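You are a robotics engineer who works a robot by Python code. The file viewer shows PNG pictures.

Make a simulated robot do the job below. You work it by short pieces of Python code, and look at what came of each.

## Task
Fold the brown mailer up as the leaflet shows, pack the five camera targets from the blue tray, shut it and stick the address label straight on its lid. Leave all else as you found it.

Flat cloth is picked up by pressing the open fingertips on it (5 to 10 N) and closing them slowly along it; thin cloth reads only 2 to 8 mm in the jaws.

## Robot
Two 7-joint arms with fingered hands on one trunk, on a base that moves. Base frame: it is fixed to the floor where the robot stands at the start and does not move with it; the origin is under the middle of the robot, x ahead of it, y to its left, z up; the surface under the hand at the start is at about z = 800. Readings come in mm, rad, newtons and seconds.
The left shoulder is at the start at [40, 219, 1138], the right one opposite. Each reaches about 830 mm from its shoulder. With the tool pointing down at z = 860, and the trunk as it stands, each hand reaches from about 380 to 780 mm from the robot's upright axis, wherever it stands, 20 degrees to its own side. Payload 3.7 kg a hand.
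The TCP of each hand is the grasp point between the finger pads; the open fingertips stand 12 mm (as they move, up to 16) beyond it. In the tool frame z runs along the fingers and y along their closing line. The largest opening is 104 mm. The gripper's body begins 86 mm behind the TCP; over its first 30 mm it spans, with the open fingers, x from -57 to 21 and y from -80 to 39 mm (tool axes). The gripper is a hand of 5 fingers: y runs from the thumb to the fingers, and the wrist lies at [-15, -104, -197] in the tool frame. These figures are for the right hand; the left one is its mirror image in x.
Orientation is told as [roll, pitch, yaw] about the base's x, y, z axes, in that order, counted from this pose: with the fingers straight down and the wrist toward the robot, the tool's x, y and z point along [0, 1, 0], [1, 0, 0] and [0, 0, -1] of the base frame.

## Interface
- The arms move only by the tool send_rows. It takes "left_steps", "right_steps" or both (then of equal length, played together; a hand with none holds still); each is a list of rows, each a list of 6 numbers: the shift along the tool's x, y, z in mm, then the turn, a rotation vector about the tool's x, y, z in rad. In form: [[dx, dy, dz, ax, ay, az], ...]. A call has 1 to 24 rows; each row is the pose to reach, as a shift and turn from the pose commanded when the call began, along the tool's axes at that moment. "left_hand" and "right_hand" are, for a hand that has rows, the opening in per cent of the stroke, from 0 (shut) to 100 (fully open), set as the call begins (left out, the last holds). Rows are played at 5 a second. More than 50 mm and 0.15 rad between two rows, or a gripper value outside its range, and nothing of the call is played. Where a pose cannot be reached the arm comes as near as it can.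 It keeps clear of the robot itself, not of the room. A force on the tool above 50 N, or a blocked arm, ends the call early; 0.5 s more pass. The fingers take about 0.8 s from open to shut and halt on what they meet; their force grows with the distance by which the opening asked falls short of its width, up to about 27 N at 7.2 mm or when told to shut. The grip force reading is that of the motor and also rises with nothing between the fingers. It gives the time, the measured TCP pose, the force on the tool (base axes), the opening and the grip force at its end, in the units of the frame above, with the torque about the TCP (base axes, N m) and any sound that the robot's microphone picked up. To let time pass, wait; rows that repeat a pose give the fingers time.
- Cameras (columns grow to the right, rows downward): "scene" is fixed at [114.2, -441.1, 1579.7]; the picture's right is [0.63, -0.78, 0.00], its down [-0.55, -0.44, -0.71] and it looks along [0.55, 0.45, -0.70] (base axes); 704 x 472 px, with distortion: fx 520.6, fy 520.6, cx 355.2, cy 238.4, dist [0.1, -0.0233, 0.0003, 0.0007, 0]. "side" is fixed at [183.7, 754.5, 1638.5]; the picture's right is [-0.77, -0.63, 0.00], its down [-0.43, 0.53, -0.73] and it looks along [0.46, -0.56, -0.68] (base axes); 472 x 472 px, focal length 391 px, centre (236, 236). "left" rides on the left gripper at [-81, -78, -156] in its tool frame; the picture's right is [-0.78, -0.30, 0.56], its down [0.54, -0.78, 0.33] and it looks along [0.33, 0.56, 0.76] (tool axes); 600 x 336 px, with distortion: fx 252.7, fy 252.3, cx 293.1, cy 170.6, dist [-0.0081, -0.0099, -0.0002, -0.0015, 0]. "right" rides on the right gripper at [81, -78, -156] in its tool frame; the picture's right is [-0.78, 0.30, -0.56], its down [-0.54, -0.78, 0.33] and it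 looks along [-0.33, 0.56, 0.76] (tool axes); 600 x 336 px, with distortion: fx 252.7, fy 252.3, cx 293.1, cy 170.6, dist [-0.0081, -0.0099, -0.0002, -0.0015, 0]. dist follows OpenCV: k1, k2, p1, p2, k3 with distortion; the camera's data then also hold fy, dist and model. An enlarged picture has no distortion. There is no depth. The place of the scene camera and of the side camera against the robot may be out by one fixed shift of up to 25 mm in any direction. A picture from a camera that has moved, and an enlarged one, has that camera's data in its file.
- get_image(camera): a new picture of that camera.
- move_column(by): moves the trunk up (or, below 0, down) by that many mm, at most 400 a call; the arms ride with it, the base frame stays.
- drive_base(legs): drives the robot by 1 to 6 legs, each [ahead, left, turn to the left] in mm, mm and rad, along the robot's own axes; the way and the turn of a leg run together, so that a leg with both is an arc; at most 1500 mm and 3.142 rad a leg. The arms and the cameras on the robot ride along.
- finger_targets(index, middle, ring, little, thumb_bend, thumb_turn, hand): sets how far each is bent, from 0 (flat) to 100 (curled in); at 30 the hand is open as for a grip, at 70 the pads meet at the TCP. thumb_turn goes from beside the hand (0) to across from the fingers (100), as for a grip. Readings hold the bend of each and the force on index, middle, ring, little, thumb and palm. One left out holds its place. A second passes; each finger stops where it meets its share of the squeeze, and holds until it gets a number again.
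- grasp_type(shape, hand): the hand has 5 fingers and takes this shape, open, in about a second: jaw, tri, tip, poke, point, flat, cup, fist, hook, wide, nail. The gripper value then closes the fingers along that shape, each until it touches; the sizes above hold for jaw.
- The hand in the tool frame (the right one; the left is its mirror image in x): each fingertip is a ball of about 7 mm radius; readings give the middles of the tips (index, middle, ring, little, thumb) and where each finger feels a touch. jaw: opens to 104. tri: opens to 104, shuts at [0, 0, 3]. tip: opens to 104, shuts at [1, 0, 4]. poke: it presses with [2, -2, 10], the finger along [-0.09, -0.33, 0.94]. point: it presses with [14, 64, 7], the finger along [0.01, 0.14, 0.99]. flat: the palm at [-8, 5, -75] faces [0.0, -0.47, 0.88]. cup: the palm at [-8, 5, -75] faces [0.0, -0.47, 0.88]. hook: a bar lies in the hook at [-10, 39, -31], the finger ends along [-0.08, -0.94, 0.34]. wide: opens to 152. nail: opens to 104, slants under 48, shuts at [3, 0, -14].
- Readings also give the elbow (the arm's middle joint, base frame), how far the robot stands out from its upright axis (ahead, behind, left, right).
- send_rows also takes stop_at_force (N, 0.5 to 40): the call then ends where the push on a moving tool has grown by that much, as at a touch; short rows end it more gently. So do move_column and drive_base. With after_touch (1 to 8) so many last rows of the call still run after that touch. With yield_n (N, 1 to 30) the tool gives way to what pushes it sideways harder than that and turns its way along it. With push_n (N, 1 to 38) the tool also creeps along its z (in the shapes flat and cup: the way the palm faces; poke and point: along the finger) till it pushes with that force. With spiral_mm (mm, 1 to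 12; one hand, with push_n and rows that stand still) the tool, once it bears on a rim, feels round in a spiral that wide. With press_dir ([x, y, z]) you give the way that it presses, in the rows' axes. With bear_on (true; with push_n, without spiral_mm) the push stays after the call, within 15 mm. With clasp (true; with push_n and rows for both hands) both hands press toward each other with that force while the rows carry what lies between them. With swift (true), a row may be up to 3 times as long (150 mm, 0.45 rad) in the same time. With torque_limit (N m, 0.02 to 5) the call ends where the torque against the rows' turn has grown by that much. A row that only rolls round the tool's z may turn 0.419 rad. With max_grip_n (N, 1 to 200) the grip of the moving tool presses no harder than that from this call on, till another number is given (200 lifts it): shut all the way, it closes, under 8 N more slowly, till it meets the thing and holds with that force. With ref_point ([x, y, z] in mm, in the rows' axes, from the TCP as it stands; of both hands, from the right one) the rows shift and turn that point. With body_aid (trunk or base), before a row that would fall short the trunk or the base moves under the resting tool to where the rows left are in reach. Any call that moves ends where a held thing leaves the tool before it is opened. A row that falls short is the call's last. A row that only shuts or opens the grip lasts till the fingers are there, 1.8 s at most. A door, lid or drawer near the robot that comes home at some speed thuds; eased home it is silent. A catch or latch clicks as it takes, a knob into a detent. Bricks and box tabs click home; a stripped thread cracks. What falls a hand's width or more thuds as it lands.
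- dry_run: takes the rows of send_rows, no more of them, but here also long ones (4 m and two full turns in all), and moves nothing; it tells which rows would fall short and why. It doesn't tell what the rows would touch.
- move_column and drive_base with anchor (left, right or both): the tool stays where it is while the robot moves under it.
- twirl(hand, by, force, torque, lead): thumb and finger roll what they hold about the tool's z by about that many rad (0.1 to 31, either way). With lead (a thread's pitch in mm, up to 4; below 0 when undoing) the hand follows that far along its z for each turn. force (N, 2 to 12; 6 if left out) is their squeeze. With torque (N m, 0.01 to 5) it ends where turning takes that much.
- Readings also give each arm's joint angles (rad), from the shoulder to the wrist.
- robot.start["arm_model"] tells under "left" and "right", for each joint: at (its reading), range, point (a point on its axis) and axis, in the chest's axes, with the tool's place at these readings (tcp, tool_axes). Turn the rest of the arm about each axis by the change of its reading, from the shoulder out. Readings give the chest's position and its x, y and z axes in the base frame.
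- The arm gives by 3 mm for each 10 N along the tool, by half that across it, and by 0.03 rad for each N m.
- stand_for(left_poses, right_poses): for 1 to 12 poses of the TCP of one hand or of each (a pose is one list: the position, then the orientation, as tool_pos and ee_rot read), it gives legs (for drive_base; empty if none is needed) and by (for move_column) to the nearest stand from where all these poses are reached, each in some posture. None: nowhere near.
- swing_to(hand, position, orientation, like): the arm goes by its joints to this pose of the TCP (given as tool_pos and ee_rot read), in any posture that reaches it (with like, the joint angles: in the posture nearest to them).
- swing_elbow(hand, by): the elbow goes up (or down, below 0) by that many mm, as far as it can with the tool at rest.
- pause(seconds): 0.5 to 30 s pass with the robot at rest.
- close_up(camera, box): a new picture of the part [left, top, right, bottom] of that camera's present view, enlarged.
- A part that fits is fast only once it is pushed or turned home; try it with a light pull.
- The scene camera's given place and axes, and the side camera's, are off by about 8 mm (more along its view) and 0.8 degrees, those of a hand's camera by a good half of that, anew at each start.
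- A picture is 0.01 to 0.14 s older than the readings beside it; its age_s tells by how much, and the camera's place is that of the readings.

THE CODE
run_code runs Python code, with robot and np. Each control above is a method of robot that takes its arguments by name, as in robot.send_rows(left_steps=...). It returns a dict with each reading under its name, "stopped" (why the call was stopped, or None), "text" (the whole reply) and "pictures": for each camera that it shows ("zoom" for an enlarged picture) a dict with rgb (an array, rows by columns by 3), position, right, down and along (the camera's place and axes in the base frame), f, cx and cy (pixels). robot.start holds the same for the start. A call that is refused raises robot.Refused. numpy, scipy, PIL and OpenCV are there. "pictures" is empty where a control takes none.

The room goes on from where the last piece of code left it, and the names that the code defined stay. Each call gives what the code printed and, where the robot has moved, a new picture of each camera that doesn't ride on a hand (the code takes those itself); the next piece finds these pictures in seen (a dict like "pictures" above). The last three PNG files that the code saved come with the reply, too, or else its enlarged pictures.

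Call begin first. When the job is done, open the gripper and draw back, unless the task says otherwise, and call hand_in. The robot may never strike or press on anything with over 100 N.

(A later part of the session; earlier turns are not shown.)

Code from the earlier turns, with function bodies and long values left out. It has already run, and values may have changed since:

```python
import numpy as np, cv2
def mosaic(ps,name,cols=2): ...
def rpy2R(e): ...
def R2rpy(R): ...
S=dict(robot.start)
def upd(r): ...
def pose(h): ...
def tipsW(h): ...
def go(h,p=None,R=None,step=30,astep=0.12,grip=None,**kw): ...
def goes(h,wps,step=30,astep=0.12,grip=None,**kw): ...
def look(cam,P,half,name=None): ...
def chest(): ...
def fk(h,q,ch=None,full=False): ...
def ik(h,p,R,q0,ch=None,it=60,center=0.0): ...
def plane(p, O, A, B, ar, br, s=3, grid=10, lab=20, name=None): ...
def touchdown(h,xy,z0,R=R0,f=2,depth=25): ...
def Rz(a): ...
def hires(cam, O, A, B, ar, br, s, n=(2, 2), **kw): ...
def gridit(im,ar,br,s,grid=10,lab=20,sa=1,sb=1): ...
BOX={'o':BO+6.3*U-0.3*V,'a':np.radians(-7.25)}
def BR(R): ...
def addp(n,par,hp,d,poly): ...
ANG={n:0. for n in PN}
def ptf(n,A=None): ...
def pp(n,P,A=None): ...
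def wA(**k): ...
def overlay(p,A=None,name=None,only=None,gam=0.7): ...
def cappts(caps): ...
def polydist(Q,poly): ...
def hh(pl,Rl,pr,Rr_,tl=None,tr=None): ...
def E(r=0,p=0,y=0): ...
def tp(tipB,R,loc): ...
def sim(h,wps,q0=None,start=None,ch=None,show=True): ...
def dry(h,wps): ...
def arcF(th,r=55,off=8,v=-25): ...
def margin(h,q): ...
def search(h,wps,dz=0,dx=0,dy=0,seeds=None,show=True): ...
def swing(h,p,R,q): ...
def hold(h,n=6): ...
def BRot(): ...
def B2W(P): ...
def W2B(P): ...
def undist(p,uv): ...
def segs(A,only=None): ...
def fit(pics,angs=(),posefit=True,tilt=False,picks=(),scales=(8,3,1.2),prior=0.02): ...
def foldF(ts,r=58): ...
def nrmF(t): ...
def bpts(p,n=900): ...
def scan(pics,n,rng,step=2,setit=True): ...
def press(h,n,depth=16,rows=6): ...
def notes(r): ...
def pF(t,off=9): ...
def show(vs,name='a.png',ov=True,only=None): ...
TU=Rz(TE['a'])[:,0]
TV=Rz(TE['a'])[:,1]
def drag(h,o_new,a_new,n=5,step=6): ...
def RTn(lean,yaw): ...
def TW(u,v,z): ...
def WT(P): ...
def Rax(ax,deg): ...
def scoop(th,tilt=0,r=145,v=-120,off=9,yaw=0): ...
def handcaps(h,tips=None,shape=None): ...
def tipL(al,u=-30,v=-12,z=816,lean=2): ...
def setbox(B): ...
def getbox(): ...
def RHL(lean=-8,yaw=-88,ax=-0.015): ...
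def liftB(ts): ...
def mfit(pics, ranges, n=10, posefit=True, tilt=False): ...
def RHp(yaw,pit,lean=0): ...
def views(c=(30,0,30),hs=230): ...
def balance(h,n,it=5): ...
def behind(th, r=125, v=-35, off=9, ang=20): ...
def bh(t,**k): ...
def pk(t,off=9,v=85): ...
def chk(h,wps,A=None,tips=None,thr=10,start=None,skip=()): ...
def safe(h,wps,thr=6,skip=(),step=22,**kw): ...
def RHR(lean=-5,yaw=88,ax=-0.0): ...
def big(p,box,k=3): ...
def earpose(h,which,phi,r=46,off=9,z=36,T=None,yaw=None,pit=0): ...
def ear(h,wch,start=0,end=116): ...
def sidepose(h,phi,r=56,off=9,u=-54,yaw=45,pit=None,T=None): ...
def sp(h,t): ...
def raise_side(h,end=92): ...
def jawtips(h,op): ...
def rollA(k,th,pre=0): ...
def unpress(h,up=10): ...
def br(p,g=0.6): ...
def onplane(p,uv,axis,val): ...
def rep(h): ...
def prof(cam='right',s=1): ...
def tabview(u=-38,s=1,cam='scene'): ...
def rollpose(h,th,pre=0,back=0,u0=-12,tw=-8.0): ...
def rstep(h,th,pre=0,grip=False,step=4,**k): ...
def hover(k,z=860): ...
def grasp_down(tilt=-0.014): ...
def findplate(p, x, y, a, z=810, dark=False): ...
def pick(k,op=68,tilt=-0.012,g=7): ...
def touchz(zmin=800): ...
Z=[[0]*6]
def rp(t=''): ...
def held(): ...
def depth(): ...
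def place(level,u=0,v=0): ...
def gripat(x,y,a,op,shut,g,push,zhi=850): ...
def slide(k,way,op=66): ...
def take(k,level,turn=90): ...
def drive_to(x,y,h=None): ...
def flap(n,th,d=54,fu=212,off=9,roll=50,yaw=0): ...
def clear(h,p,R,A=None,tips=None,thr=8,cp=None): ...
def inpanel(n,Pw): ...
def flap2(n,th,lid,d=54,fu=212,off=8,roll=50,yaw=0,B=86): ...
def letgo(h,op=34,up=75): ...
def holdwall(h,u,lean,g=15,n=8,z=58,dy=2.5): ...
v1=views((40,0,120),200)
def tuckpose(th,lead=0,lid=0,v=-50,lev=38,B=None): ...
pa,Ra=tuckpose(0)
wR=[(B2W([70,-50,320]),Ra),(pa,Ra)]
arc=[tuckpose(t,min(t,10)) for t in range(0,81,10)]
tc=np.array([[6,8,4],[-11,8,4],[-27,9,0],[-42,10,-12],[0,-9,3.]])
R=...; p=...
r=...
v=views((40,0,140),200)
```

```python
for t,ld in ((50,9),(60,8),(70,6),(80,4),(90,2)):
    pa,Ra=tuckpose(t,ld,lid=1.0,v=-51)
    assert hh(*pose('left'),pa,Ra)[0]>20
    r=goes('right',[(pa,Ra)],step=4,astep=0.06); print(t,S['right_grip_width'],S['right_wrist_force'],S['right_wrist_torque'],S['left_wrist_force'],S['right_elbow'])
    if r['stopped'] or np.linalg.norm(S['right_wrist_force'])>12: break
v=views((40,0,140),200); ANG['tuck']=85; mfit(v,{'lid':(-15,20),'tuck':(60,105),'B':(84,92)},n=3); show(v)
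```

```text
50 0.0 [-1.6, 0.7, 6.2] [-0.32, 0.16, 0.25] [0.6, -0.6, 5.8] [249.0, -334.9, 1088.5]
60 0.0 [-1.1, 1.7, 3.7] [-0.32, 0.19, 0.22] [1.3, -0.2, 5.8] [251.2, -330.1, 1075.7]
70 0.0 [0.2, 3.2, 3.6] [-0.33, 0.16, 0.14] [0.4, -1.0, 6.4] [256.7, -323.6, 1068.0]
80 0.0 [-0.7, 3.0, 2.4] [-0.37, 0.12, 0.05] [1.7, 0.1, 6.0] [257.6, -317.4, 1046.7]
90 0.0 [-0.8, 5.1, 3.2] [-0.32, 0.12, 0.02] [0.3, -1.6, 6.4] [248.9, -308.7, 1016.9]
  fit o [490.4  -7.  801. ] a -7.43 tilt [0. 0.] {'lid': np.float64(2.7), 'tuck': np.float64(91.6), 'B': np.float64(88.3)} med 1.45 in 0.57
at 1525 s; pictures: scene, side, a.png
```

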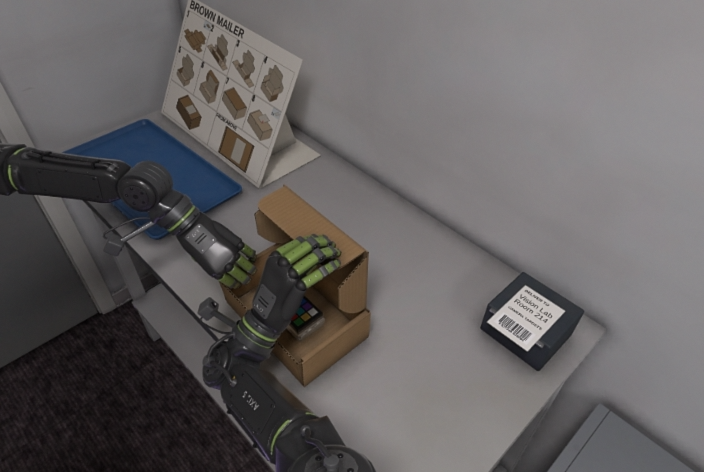

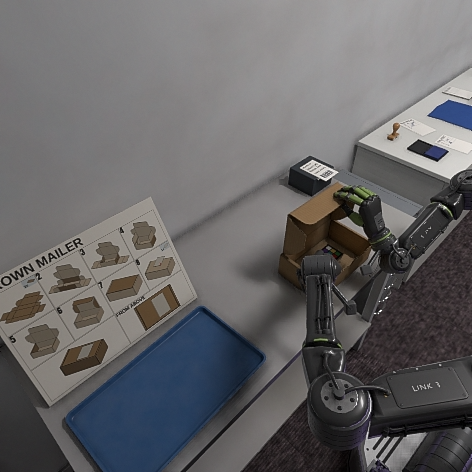

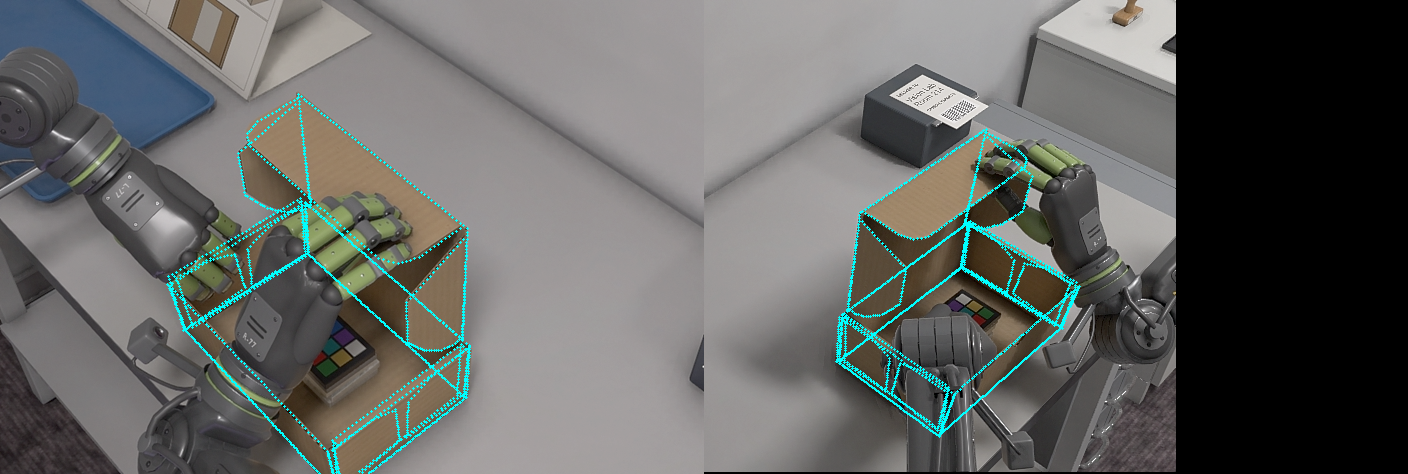

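```python
goes('right',[tuckpose(t,0,lid=1.0,v=-51) for t in (80,70,62)],step=4,astep=0.06); print(S['right_wrist_force'],S['right_wrist_torque'])
upd(robot.send_rows(right_steps=Z*5,right_hand=42)); p,R=pose('right'); go('right',p-R[:,2]*65,R,step=10)
safe('right',[(B2W([-40,-230,300]),E(0,-25,0))],step=25)
letgo('left',up=70)
safe('left',[(B2W([-60,250,200]),RHL(-5,-70,0))],step=25)
upd(robot.pause(seconds=0.5))
v=views((20,0,130),200); mfit(v,{'lid':(-15,20),'tuck':(40,85),'B':(84,92),'F':(80,92),'DL':(80,95),'DR':(80,95)},n=3); show(v)
```

```text
[0.3, 3.1, 0.2] [-0.26, 0.07, 0.19]
  fit o [490.7  -8.  801. ] a -7.74 tilt [0. 0.] {'lid': np.float64(1.8), 'tuck': np.float64(59.3), 'B': np.float64(87.4), 'F': np.float64(85.1), 'DL': np.float64(86.8), 'DR': np.float64(87.1)} med 1.45 in 0.56
at 1542 s; pictures: scene, side, a.png
```

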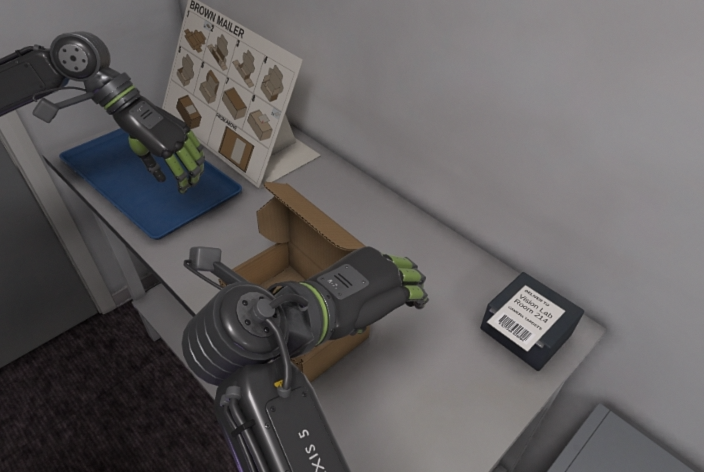

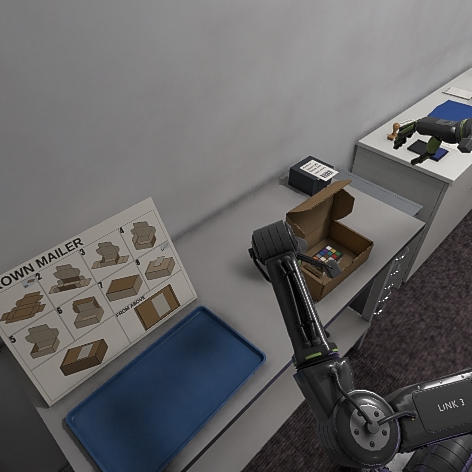

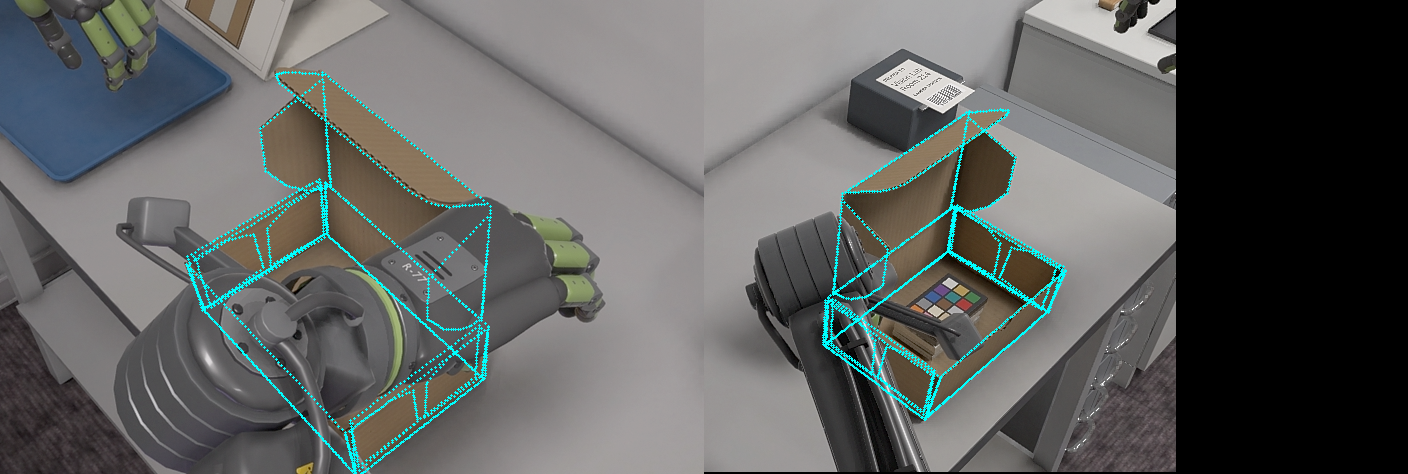

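```python
def cradle(L,th,D=58,l=34,v=5,B=90,tipz=3.5):
    A=wA(lid=L,tuck=th,B=B)
    Pt=pp('tuck',[284.7+l,v,-8.5],A)
    best=min(np.arange(5,70,0.25),key=lambda a:abs(np.linalg.norm(pp('lid',[284.7-a,v,-8.5],A)-Pt)-D))
    Pf=pp('lid',[284.7-best,v,-8.5],A); y=(Pf-Pt)/np.linalg.norm(Pf-Pt); x=BR(np.eye(3))[:,1]; R=np.stack([x,y,np.cross(x,y)],1)
    return (Pf+Pt)/2-tipz*R[:,2],R
seq=[(0,59),(15,62),(30,70),(45,80),(52,95),(56,103),(63,103),(71,102)]
CR=[cradle(*s) for s in seq]
for s,(p,R) in zip(seq,CR): print(s,W2B(p).round(),np.degrees(R2rpy(R)).round(),'tip',W2B(pp('tuck',[352,0,0],wA(lid=s[0],tuck=s[1],B=90))).round())
Rs=RHL(12,-90,0); ps=B2W([87,10,58])
for dx in (0,60,100):
    print('dx',dx); search('left',[(B2W([110,200,150]),Rs),(ps,Rs)],dx=dx); search('right',CR+[(B2W([-50,5,85]),E(0,-20,0))],dx=dx)
print(S['left_joint angles'],S['right_joint angles'],S['stands out'])
```

```text
(0, 59) [ 66.   5. 216.] [ 0. 55. -8.] tip [ 14.   0. 248.]
(15, 62) [ 29.   5. 209.] [ 0. 39. -8.] tip [-30.   0. 223.]
(30, 70) [ -5.   5. 190.] [ 0. 20. -8.] tip [-65.   0. 183.]
(45, 80) [-31.   5. 163.] [ 0.  1. -8.] tip [-82.  -0. 133.]
(52, 95) [-36.   5. 144.] [  0. -10.  -8.] tip [-75.   0. 103.]
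(56, 103) [-37.   5. 133.] [  0. -15.  -8.] tip [-68.  -0.  88.]
(63, 103) [-44.   5. 120.] [ -0. -22.  -8.] tip [-69.  -0.  71.]
(71, 102) [-50.   5. 103.] [  0. -30.  -8.] tip [-69.  -0.  52.]
dx 0
dx 60
dx 100
     (np.float64(0.0), 0.34, 1091, np.float64(1.22), [1.75, 0.55, -1.83, 0.71, -0.68, 1.67, 1.82], [1.6, 0.37, -1.78, 1.03, -0.78, 1.22, 2.11])
     (np.float64(0.0), 0.2, 1045, np.float64(1.36), [1.56, 0.54, -1.25, 0.71, -1.13, 1.81, 1.93], [1.43, 0.37, -1.41, 1.03, -1.11, 1.36, 2.22])
     (np.float64(0.0), 0.2, 1028, np.float64(1.42), [1.56, 0.54, -1.25, 0.71, 2.01, -1.81, -1.21], [1.36, 0.36, -1.27, 1.03, 1.92, -1.42, -0.89])
[1.588, 1.15, -1.241, 1.607, 1.993, -1.365, -0.759] [1.684, 0.911, -1.122, 2.178, 0.911, -1.581, 1.131] [546.0, 387.0, 569.0, 530.0]
at 1542 s; pictures: none, as the robot has not moved
```

```python
def lidpush(L,a=22,pitch=0,v=5,yf=59,B=90):
    Pf=pp('lid',[284.7-a,v,-8.5],wA(lid=L,B=B)); R=E(0,pitch,0); return Pf-R@np.array([0,yf,3.5]),R
PH=[lidpush(L,pitch=pt) for L,pt in ((-4,0),(0,0),(10,0),(20,0),(30,0),(40,0),(50,0))]
to=np.array([[6,59,3],[-11,59,4],[-28,60,0],[-43,57,-19],[0,-60,2.]])
for L,(p,R) in zip((0,0,10,20,30,40,50),PH): print(L,W2B(p).round(),clear('right',p,R,wA(lid=L,B=90),tips=to,thr=8))
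Rs=RHL(-5,-90,0); ps=B2W([88,15,56])
for dx in (0,30,60):
    print('dx',dx); search('left',[(B2W([95,200,130]),Rs),(B2W([100,15,110]),Rs),(ps,Rs)],dx=dx); search('right',PH+CR[4:]+[(B2W([-50,5,85]),E(0,-20,0))],dx=dx)
```

```text
0 [ 29.   5. 194.] {'lid:i1': 5, 'lid:i2': -1, 'lid:i3': 4, 'lid:l3': 7, 'tuck:i1': 5, 'tuck:i2': -1, 'tuck:i3': 8, 'tuck:l3': 7}
0 [ 21.   5. 194.] {'lid:i1': 6, 'lid:i2': -7, 'lid:i3': -4, 'lid:l2': 8, 'lid:l3': -1, 'lid:m2': 2, 'lid:m3': 0, 'lid:r2': 0, 'lid:r3': 2, 'tuck:i1': 1, 'tuck:i2': -6, 'tuck:i3': 2, 'tuck:l2': 8, 'tuck:l3': -1, 'tuck:m2': 2, 'tuck:m3': 7, 'tuck:r2': 0, 'tuck:r3': 4}
10 [  1.   5. 194.] {'lid:i1': 7, 'lid:i2': -4, 'lid:i3': -2, 'lid:l3': 2, 'lid:m2': 5, 'lid:m3': 0, 'lid:r2': 4, 'lid:r3': 2, 'tuck:i1': 6, 'tuck:i2': -3, 'tuck:i3': 2, 'tuck:l3': 2, 'tuck:m2': 6, 'tuck:r2': 4, 'tuck:r3': 6}
20 [-20.   5. 190.] {'lid:i2': 0, 'lid:i3': 1, 'lid:l3': 6, 'lid:m2': 7, 'lid:m3': 0, 'lid:r2': 7, 'lid:r3': 3, 'tuck:i2': 0, 'tuck:i3': 4, 'tuck:l3': 6, 'tuck:r2': 8}
30 [-39.   5. 183.] {'lid:i2': 2, 'lid:i3': 1, 'lid:m3': 0, 'lid:r3': 3, 'tuck:i2': 4, 'tuck:i3': 6}
40 [-57.   5. 172.] {'lid:i2': 5, 'lid:i3': 1, 'lid:m3': 0, 'lid:r3': 4, 'tuck:i2': 7}
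50 [-72.   5. 159.] {'lid:i2': 7, 'lid:i3': 1, 'lid:m3': 0, 'lid:r3': 4}
dx 0
     (np.float64(0.0), 0.15, 1043, np.float64(1.32), [1.6, 0.29, -1.1, 0.18, -1.38, 1.67, 1.48], [1.41, 0.19, -1.21, 0.63, -1.35, 1.32, 1.89])
     (np.float64(0.0), 0.15, 1072, np.float64(1.2), [1.65, 0.29, -1.64, 0.18, -0.86, 1.63, 1.46], [1.53, 0.2, -1.61, 0.63, -0.96, 1.2, 1.83])
     (np.float64(0.0), 0.14, 1031, np.float64(1.38), [1.6, 0.28, -1.01, 0.18, 1.66, -1.68, -1.66], [1.36, 0.16, -1.04, 0.63, 1.62, -1.38, -1.25])
     (np.float64(0.0), 0.33, 1106, np.float64(1.51), [1.74, 0.11, -1.46, 1.32, 1.09, -1.51, 1.21], [1.65, 0.16, -1.81, 1.91, 0.59, -1.59, 1.87])
     (np.float64(0.0), 0.32, 1172, np.float64(1.38), [1.85, 0.11, -1.62, 1.32, -1.91, 1.4, -1.88], [1.87, 0.08, -2.03, 1.91, -2.4, 1.43, -1.07])
     (np.float64(0.0), 0.31, 1097, np.float64(1.55), [1.67, 0.1, -1.36, 1.32, 1.01, -1.57, 1.17], [1.61, 0.17, -1.78, 1.91, 0.57, -1.61, 1.84])
dx 30
     (np.float64(0.0), 0.6, 1087, np.float64(1.07), [1.72, 0.57, -1.78, 0.75, -0.76, 1.41, 1.65], [1.58, 0.34, -1.73, 0.94, -0.91, 1.07, 1.95])
     (np.float64(0.0), 0.42, 1027, np.float64(1.29), [1.5, 0.55, -1.14, 0.75, 1.86, -1.59, -1.38], [1.35, 0.31, -1.19, 0.94, 1.73, -1.29, -1.09])
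     (np.float64(0.0), 0.41, 1026, np.float64(1.29), [1.49, 0.55, -1.13, 0.75, 1.85, -1.59, -1.38], [1.35, 0.31, -1.18, 0.94, 1.73, -1.29, -1.09])
     (np.float64(0.0), 0.37, 1185, np.float64(1.42), [1.87, 0.15, -1.63, 1.46, -1.9, 1.44, -1.79], [1.91, 0.05, -2.04, 2.0, -2.37, 1.48, -0.98])
     (np.float64(0.0), 0.27, 1124, np.float64(1.53), [1.77, 0.15, -1.49, 1.46, 1.13, -1.54, 1.31], [1.71, 0.13, -1.86, 2.0, 0.64, -1.64, 1.99])
     (np.float64(0.0), 0.25, 1114, np.float64(1.58), [1.68, 0.13, -1.37, 1.46, 1.03, -1.62, 1.27], [1.67, 0.14, -1.84, 2.0, 0.62, -1.66, 1.96])
dx 60
     (np.float64(0.0), 0.68, 1094, np.float64(0.99), [1.76, 0.71, -1.79, 1.01, -0.79, 1.33, 1.74], [1.61, 0.43, -1.76, 1.16, -0.95, 0.99, 2.06])
     (np.float64(0.0), 0.47, 1021, np.float64(1.24), [1.45, 0.68, -1.15, 1.01, 1.9, -1.54, -1.26], [1.33, 0.41, -1.22, 1.16, 1.73, -1.24, -0.97])
     (np.float64(0.0), 0.46, 1020, np.float64(1.25), [1.44, 0.68, -1.13, 1.01, 1.88, -1.55, -1.26], [1.32, 0.41, -1.21, 1.16, 1.72, -1.25, -0.97])
     (np.float64(0.0), 0.33, 1194, np.float64(1.45), [1.9, 0.17, -1.63, 1.59, -1.88, 1.47, -1.69], [1.96, -0.0, -2.06, 2.09, -2.32, 1.52, -0.87])
     (np.float64(0.0), 0.22, 1143, np.float64(1.55), [1.81, 0.17, -1.52, 1.59, 1.17, -1.56, 1.41], [1.77, 0.08, -1.91, 2.09, 0.7, -1.68, 2.11])
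     (np.float64(0.0), 0.19, 1134, np.float64(1.6), [1.7, 0.16, -1.39, 1.59, 1.06, -1.67, 1.36], [1.74, 0.09, -1.89, 2.09, 0.68, -1.7, 2.08])
at 1542 s; pictures: none, as the robot has not moved
```

```python
safe('right',[(B2W([-60,-230,310]),E(0,0,0))],step=25)
r=upd(robot.drive_base(legs=[[30,0,0]])); print(r['stopped'],S['robot x, y, heading'])
upd(robot.send_rows(right_steps=Z*4,right_hand=100))
safe('left',[(B2W([30,260,150]),RHL(-5,-85,0))],step=20); upd(robot.send_rows(left_steps=Z*4,left_hand=55))
v=views((20,0,130),200); fit(v,['lid','tuck','B'])
pa,Ra=lidpush(-8,a=18,B=88)
wR=[(B2W([20,-100,310]),Ra),(pa+[0,0,100],Ra),(pa,Ra)]
safe('right',wR,thr=3,step=20)
for L in (0,8,16,24,32):
    r=goes('right',[lidpush(L,a=18,B=89.5)],step=5); print(L,S['right_finger forces'][:5],S['right_wrist_force'])
    if np.linalg.norm(S['right_wrist_force'])>5: break
v=views((10,0,110),190); mfit(v,{'lid':(15,45),'B':(85,93),'tuck':(50,70)},n=3); fit(v,['lid','B','tuck','DL','DR'],tilt=True,scales=(3,1.2)); show(v)
```

```text
None [-22.2, 13.5, -0.124]
  fit o [490.2  -8.4 801. ] a -7.82 tilt [0. 0.] {'lid': np.float64(3.7), 'tuck': np.float64(58.3), 'B': np.float64(86.4)} med 1.37 in 0.6
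0 [0.7, 0.1, 0.1, 0.1, 0.0] [0.3, 0.7, 0.2]
8 [0.4, 0.1, 0.0, 0.0, 0.1] [0.4, 0.2, 0.2]
16 [0.7, 0.0, 0.1, 0.1, 0.0] [1.1, 0.4, 1.4]
24 [1.4, 0.0, 0.1, 0.0, 0.0] [1.5, 0.3, 0.7]
32 [1.7, 0.0, 0.0, 0.0, 0.0] [1.6, -0.6, 0.9]
  fit o [461.5  -8.6 801. ] a -0.26 tilt [0. 0.] {'lid': np.float64(52.7), 'B': np.float64(72.5), 'tuck': np.float64(100.3)} med 4.79 in 0.3
  fit o [447.7  -7.  803.8] a -2.7 tilt [ 1.6 -0.2] {'lid': np.float64(71.8), 'B': np.float64(57.7), 'tuck': np.float64(91.3), 'DL': np.float64(97.3), 'DR': np.float64(47.9)} med 2.05 in 0.49
at 1568 s; pictures: scene, side, a.png
```

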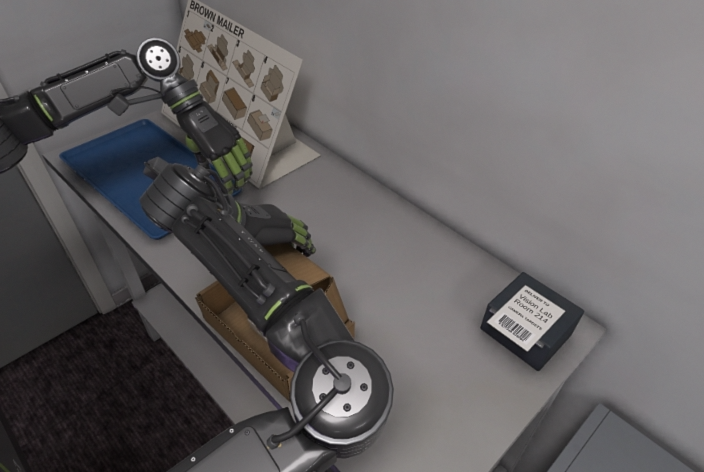

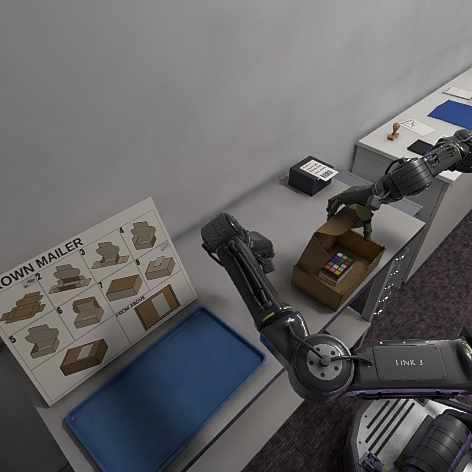

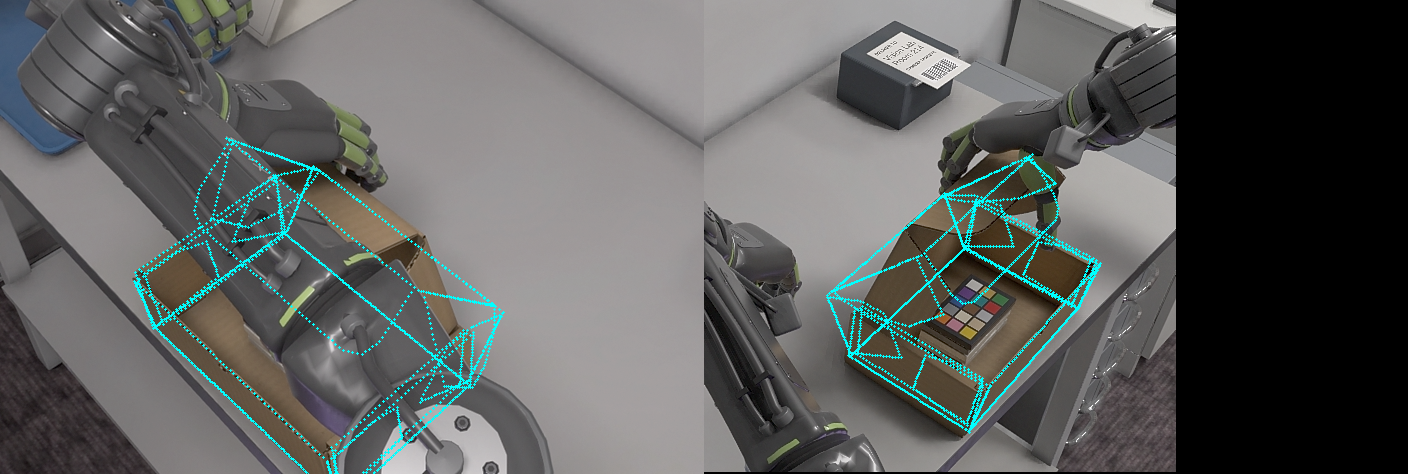

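```python
p,R=pose('right'); go('right',p+TU*45+[0,0,8],R,step=5); print(S['right_finger forces'])
ANG.update(lid=3,B=89,tuck=59,DL=87,DR=87,F=85); BOX['t']=np.zeros(2); BOX['o']=np.array([450,-6,801.]); BOX['a']=np.radians(-4)
v=views((10,0,110),190); fit(v,[],scales=(8,3)); fit(v,['lid','B'],scales=(3,1.2)); show(v); print(clear('right',*pose('right'),thr=20))
```

```text
[0.0, 0.0, 0.0, 0.1, 1.3, 0.0]
  fit o [447.8  -4.5 801. ] a 0.11 tilt [0. 0.] {} med 4.63 in 0.33
  fit o [451.5  -4.6 801. ] a -1.77 tilt [0. 0.] {'lid': np.float64(-15.3), 'B': np.float64(101.6)} med 2.69 in 0.44
{'lid:i1': 18, 'lid:i2': 16, 'lid:i3': 20, 'lid:l3': 18, 'tuck:i1': 18, 'tuck:i2': 16, 'tuck:l3': 18, 'tuck:t1': 4, 'tuck:t2': 13}
at 1573 s; pictures: scene, side, a.png
```

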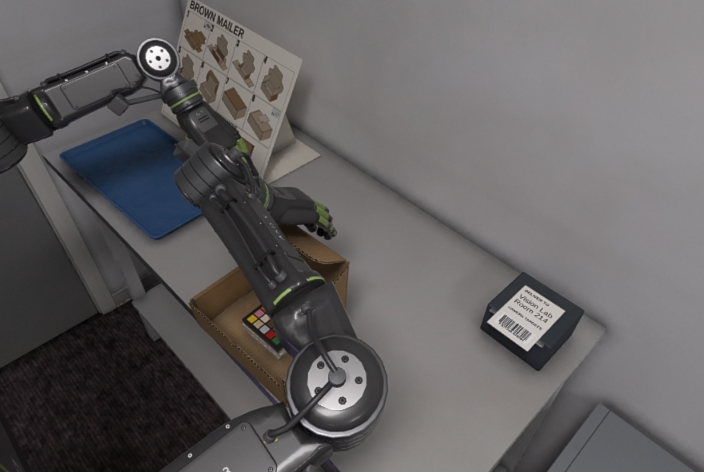

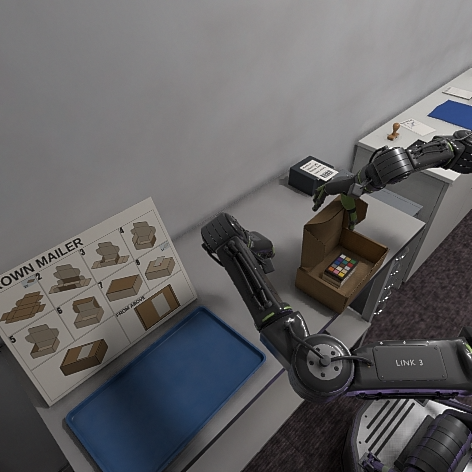

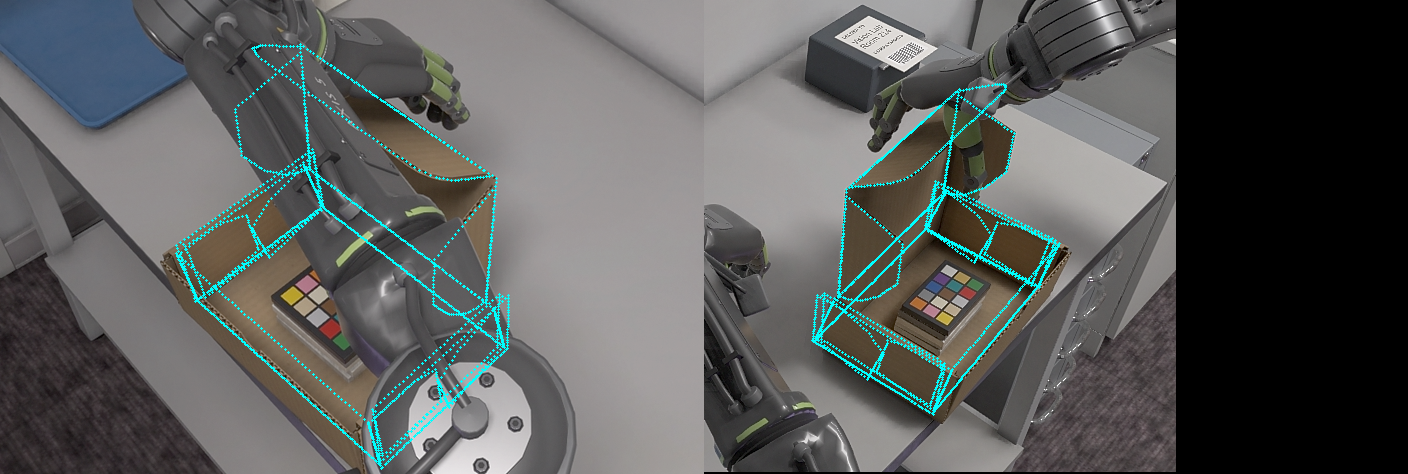

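```python
p,R=pose('right'); go('right',p-TU*10,R,step=4); print(S['right_finger forces'])
r=go('right',p-TU*10+[0,0,95],R,step=6,stop_at_force=2); print(S['right_finger forces'])
assert not r['stopped']
goes('right',[(B2W([-20,-300,300]),E(10,0,0))],step=25)
ANG.update(lid=3,B=89,tuck=59,DL=87,DR=87,F=85); BOX['o']=np.array([440,-6,801.]); BOX['a']=np.radians(-2)
v=views((10,0,110),190); fit(v,[],scales=(8,3)); fit(v,['lid','B','tuck','DL','DR','F'],scales=(3,1.2)); show(v); print(WT(B2W([-72,-115,0])),WT(B2W([-72,115,0])),WT(BOX['o']))
```

```text
[0.0, 0.0, 0.1, 0.1, 0.4, 0.0]
[0.0, 0.1, 0.0, 0.0, 0.0, 0.0]
  fit o [440.1  -4.3 801. ] a -2.07 tilt [0. 0.] {} med 2.76 in 0.42
  fit o [436.8  -3.9 801. ] a -2.22 tilt [0. 0.] {'lid': np.float64(-0.2), 'B': np.float64(89.3), 'tuck': np.float64(58.3), 'DL': np.float64(87.1), 'DR': np.float64(87.5), 'F': np.float64(85.0)} med 1.29 in 0.6
[   5.89086837 -118.33415538  801.        ] [ -8.86806989 111.1918208  801.        ] [ 70.36300918   1.04902208 801.        ]
at 1583 s; pictures: scene, side, a.png
```

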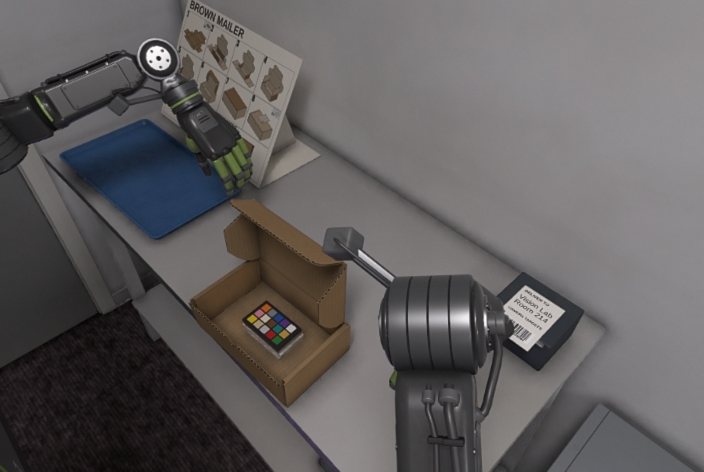

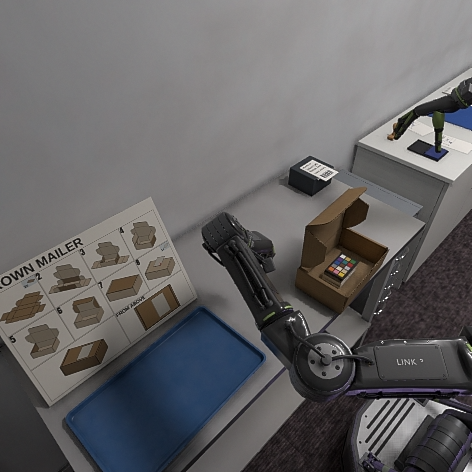

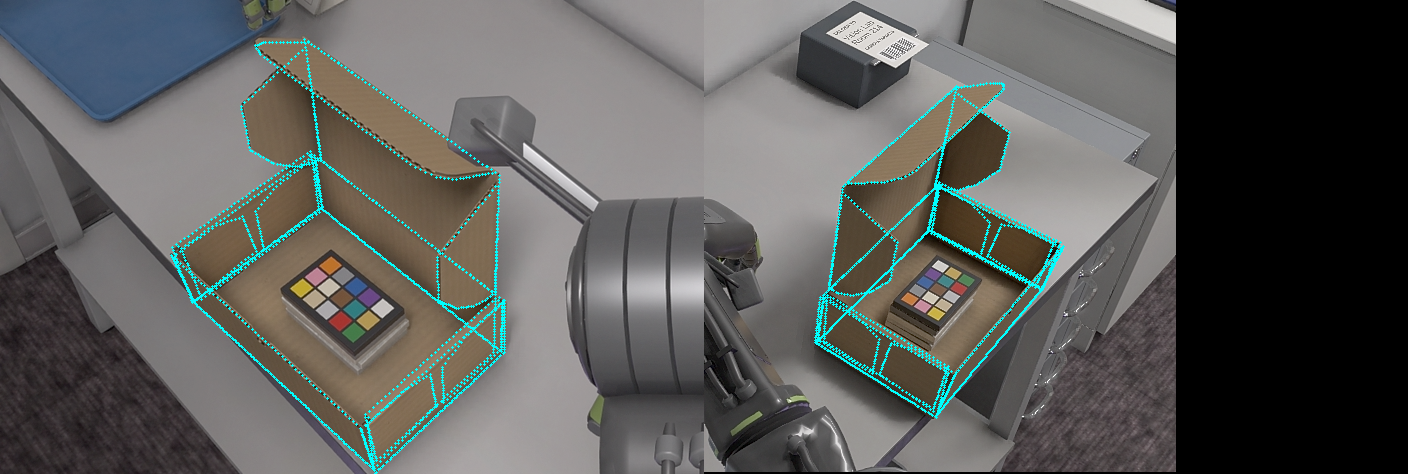

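```python
upd(robot.grasp_type(shape='tip',hand='left')); upd(robot.send_rows(left_steps=Z*4,left_hand=90))
Rp_=RHL(-22,-90,0); pa=B2W([-100,0,52])
print(clear('left',B2W([-86,0,52]),Rp_,thr=10))
safe('left',[(B2W([-60,280,160]),RHL(-15,-80,0)),(B2W([-130,120,130]),Rp_),(B2W([-115,0,80]),Rp_),(pa,Rp_)],step=25)
Rt=Rz(np.radians(-3.5))@Rp_
p,R=pose('left'); r=goes('left',[(p+TU*25,Rp_),(p+TU*78,Rt)],step=4,stop_at_force=6); print(S['left_finger forces'],S['left_wrist_force'])
p,R=pose('left'); go('left',p-TU*25+[0,0,10],R,step=8)
BOX['o']=BOX['o']+TU*62; BOX['a']=np.radians(-5.7)
safe('left',[(B2W([-130,120,130]),R),(B2W([-40,290,160]),RHL(-10,-80,0))],step=25)
v=views((10,0,110),190); fit(v,[],scales=(8,3)); fit(v,['lid','B','tuck','DL','DR','F'],scales=(3,1.2)); show(v); print(WT(B2W([-72,-115,0])),WT(B2W([-72,115,0])))
```

```text
{'F:i2': 6, 'F:i3': 1, 'F:m1': 5, 'F:m2': 5, 'F:t2': 5, 'F:t3': 1}
NOT MOVED left {'hands': 288} left hand would fall short: row 2, 3 (row 2: joint 4 at its end (1 is at the shoulder); short by 28.0 mm and 0.035 rad; another posture of the arm reaches the last pose; with body_aid the robot looks for a place from which the rows are in reach)
Traceback (most recent call last):
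  File "code150", line 4, in <module>
    safe('left',[(B2W([-60,280,160]),RHL(-15,-80,0)),(B2W([-130,120,130]),Rp_),(B2W([-115,0,80]),Rp_),(pa,Rp_)],step=25)
    ~~~~^^^^^^^^^^^^^^^^^^^^^^^^^^^^^^^^^^^^^^^^^^^^^^^^^^^^^^^^^^^^^^^^^^^^^^^^^^^^^^^^^^^^^^^^^^^^^^^^^^^^^^^^^^^^^^^^
  File "code49", line 13, in safe
    if len(c)>1 or c['hands']<15 or not d.startswith('every'): print('NOT MOVED',h,c,d); raise RuntimeError('unsafe')
                                                                                         ^^^^^^^^^^^^^^^^^^^^^^^^^^^^
RuntimeError: unsafe
at 1585 s; pictures: scene, side
```

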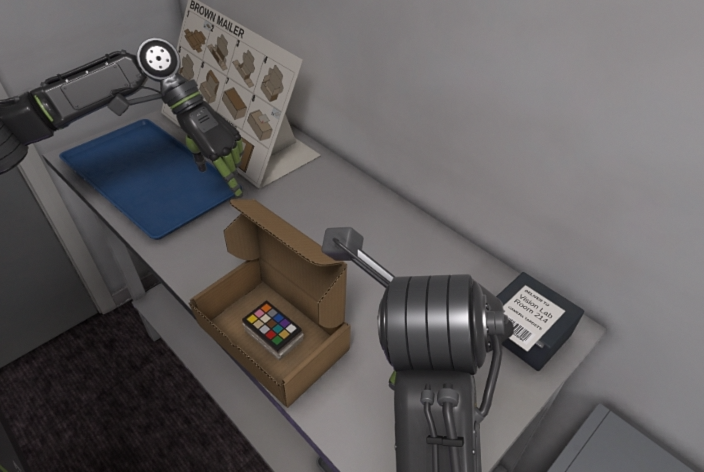

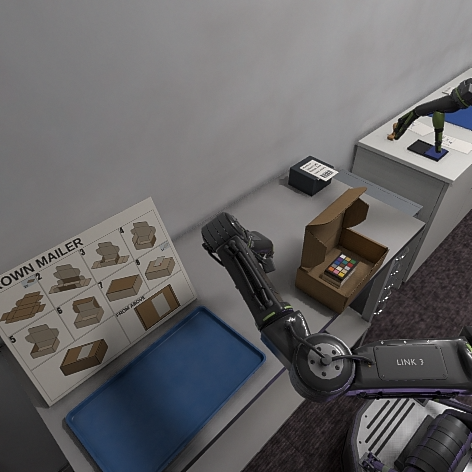

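```python
upd(robot.grasp_type(shape='jaw',hand='left')); upd(robot.send_rows(left_steps=Z*4,left_hand=32))
h='left'; R=BR(Rax([0,1,0],-20)@rpy2R(np.radians([0,0,-87.5]))); pe=B2W([-42,111,55])
safe('left',[(B2W([-50,230,160]),R),(pe+[0,0,60]-10*TU,R),(pe+[0,0,40],R)],step=20); go(h,pe+[0,0,38],R)
r=go(h,pe,R,step=5,stop_at_force=3); assert not r['stopped']
upd(robot.send_rows(left_steps=Z*6,left_hand=0,max_grip_n=18)); rep(h)
p,R=pose('left'); r=go('left',p+TU*62-[0,0,0.5],R,step=4); rep(h)
letgo('left',up=70)
BOX['o']=BOX['o']+TU*58; BOX['a']=np.radians(-5)
goes('left',[(B2W([0,290,160]),RHL(-5,-85,0))],step=25)
v=views((10,0,110),190); fit(v,[],scales=(12,8,3)); fit(v,['lid','B','tuck','DL','DR','F'],scales=(3,1.2)); show(v); print(WT(B2W([-72,-115,0])),WT(B2W([-72,115,0])))
```

```text
w 2.2 ff [8.4, 6.3, 2.4, 0.9, 18.0] F [0.5, -0.2, 0.5] tips [[-29.7, 105.3, 55.8], [-40.7, 124.4, 52.6]] bend [70.0, 69.0, 69.0, 71.0, 67.0]
w 2.1 ff [9.5, 7.0, 1.1, 1.6, 18.1] F [-1.9, 0.2, 2.4] tips [[32.6, 101.6, 58.2], [21.1, 119.0, 54.4]] bend [70.0, 70.0, 69.0, 72.0, 67.0]
  fit o [501.6  -8.7 801. ] a 0.23 tilt [0. 0.] {} med 1.84 in 0.52
  fit o [503.2  -8.6 801. ] a -0.12 tilt [0. 0.] {'lid': np.float64(0.6), 'B': np.float64(89.9), 'tuck': np.float64(59.2), 'DL': np.float64(87.0), 'DR': np.float64(87.2), 'F': np.float64(84.7)} med 1.21 in 0.62
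[  76.80400074 -118.48949014  801.        ] [ 53.66079835 110.34318276 801.        ]
at 1606 s; pictures: scene, side, a.png
```

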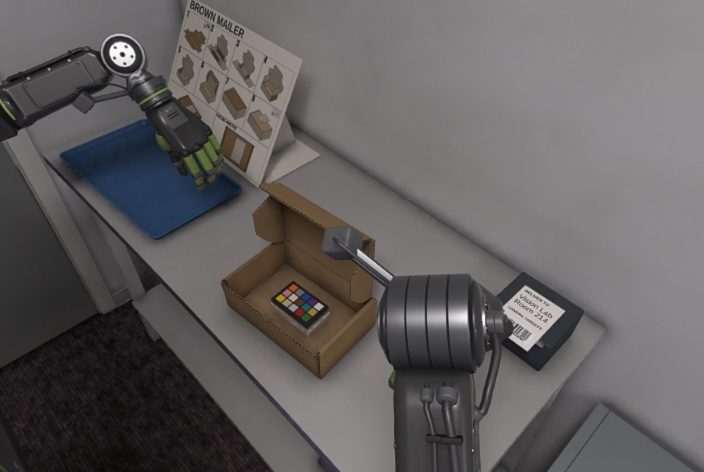

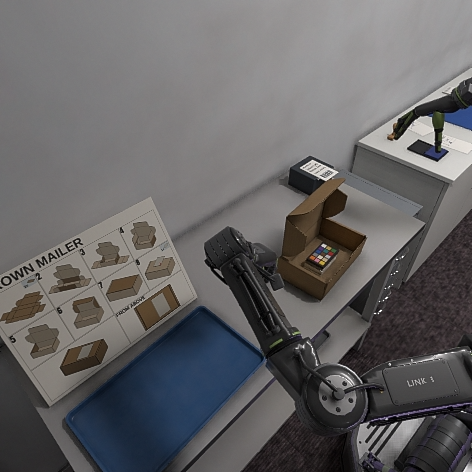

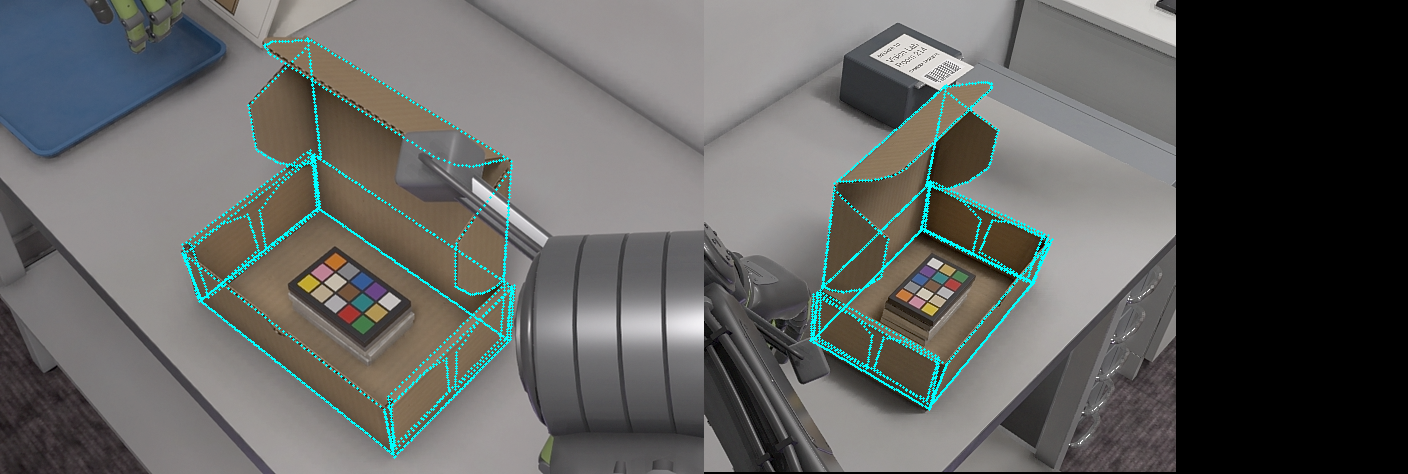

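```python
upd(robot.send_rows(right_steps=Z*4,right_hand=43)); print(S['right_fingertips'])
def thumbp(L,th,l=32,v=3,pitch=0,off=9.5,B=90):
    Pt=pp('tuck',[284.7+l,v,-off],wA(lid=L,tuck=th,B=B)); R=E(0,pitch,0); return Pt-R@np.array(S['right_fingertips'][4]),R
seq=[(0,59),(6,63),(12,67),(20,72),(31,77),(40,80),(46,80)]
TH=[thumbp(*s,pitch=4) for s in seq]
for s,(p,R) in zip(seq,TH): print(s,W2B(p).round(),clear('right',p,R,wA(lid=s[0],tuck=s[1],B=90),thr=8))
pa,Ra=thumbp(0,59,off=20,pitch=4)
wR=[(B2W([40,-100,320]),Ra),(pa+[0,0,50],Ra),(pa,Ra)]
print(dry('right',wR+TH))
safe('right',wR,thr=3,step=20)
for s,w in zip(seq[:5],TH):
    r=goes('right',[w],step=4); print(s,S['right_finger forces'][:5],S['right_wrist_force'])
    if np.linalg.norm(S['right_wrist_force'])>8: break
ANG.update(lid=s[0],tuck=s[1],B=90)
v=[look('side',B2W([10,0,110]),200),look('left',B2W([0,0,110]),150),look('scene',B2W([10,0,110]),190)]
o=[overlay(q) for q in v]; mosaic(o,'a.png')
```

```text
[[6.1, 30.0, 4.6], [-10.5, 29.4, 3.6], [-26.5, 30.5, 0.0], [-41.8, 31.6, -12.0], [-0.7, -30.4, 3.4]]
(0, 59) [ 80.   4. 239.] {'tuck:t3': 1}
(6, 63) [ 61.   4. 234.] {'tuck:t3': 1}
(12, 67) [ 44.   4. 227.] {'tuck:t3': 1}
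(20, 72) [ 22.   4. 214.] {'tuck:t3': 1}
(31, 77) [ -3.   4. 193.] {'tuck:t3': 1}
(40, 80) [-20.   4. 174.] {'lid:i3': 5, 'lid:m3': 5, 'tuck:t3': 1}
(46, 80) [-30.   4. 160.] {'lid:i3': 0, 'lid:m3': 0, 'lid:r3': 4, 'tuck:t3': 1}
every row is in reach
(0, 59) [0.0, 0.0, 0.1, 0.1, 0.7] [0.2, -1.0, 0.6]
(6, 63) [0.1, 0.1, 0.0, 0.1, 0.5] [0.1, 0.6, 0.1]
(12, 67) [0.0, 0.1, 0.0, 0.0, 2.5] [0.8, 1.0, 3.2]
(20, 72) [0.0, 0.0, 0.0, 0.1, 1.9] [1.0, 0.8, 1.2]
(31, 77) [0.0, 0.0, 0.0, 0.1, 2.7] [-0.3, -0.9, 2.8]
at 1621 s; pictures: scene, side, a.png
```

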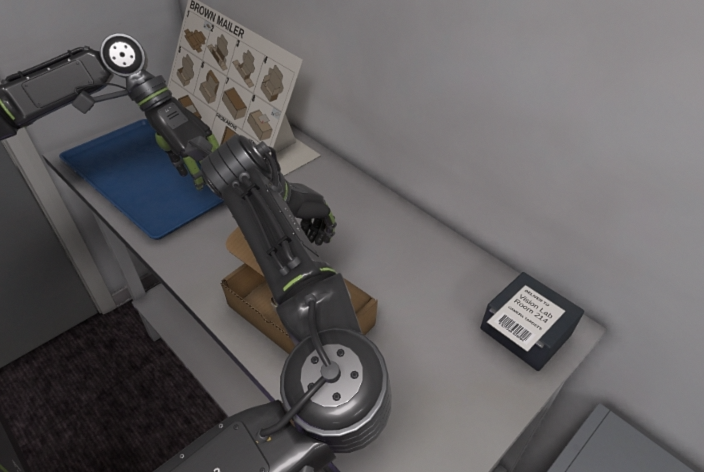

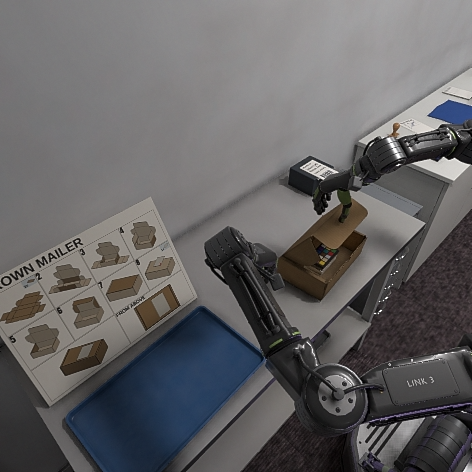

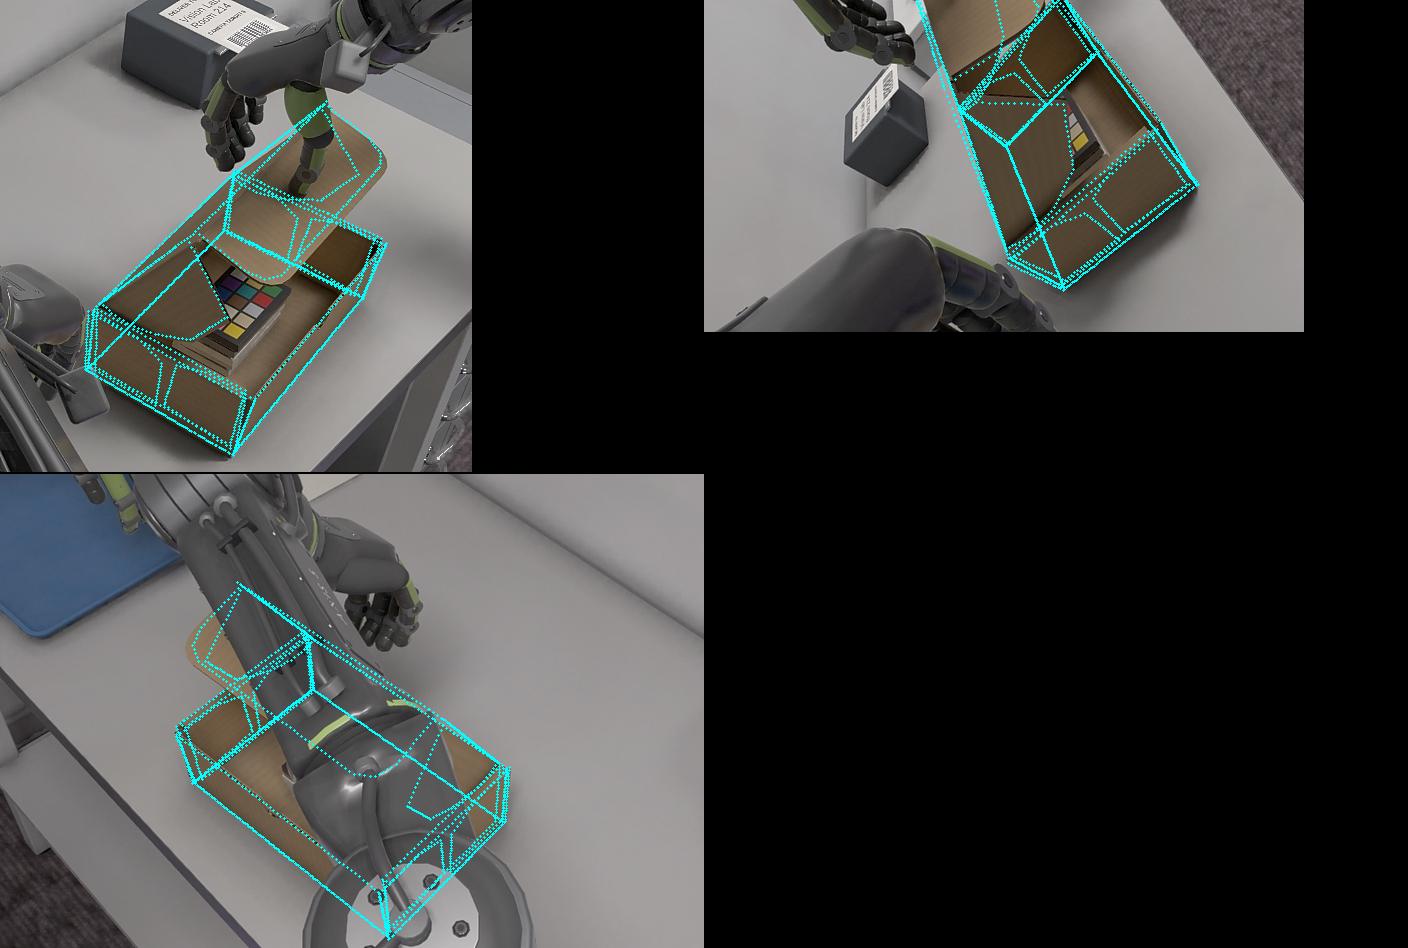

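```python
for s,w in list(zip(seq,TH))[5:]:
    r=goes('right',[w],step=4); print(s,S['right_finger forces'][:5],S['right_wrist_force'])
ANG.update(lid=46,tuck=80)
v=[look('side',B2W([0,0,100]),170),look('left',B2W([0,0,100]),140),look('scene',B2W([0,0,100]),170)]
fit(v,['lid','tuck','B'],scales=(3,1.2)); print(inpanel('tuck',tipsW('right')[4]),inpanel('lid',tipsW('right')[1]))
mosaic([overlay(q) for q in v]+[br(look('side',B2W([20,-105,85]),75),0.6),br(look('scene',B2W([20,-105,85]),60),0.6)],'a.png')
```

```text
(40, 80) [0.1, 0.1, 0.1, 0.0, 3.6] [-1.8, -1.7, 3.1]
(46, 80) [0.0, 0.1, 0.0, 0.1, 2.9] [-1.2, -0.9, 2.5]
  fit o [503.6  -8.9 801. ] a 0.1 tilt [0. 0.] {'lid': np.float64(47.1), 'tuck': np.float64(73.5), 'B': np.float64(91.3)} med 1.06 in 0.65
[311.5   4.6  -6.3] [252.   -7.5 -13.2]
at 1625 s; pictures: scene, side, a.png
```

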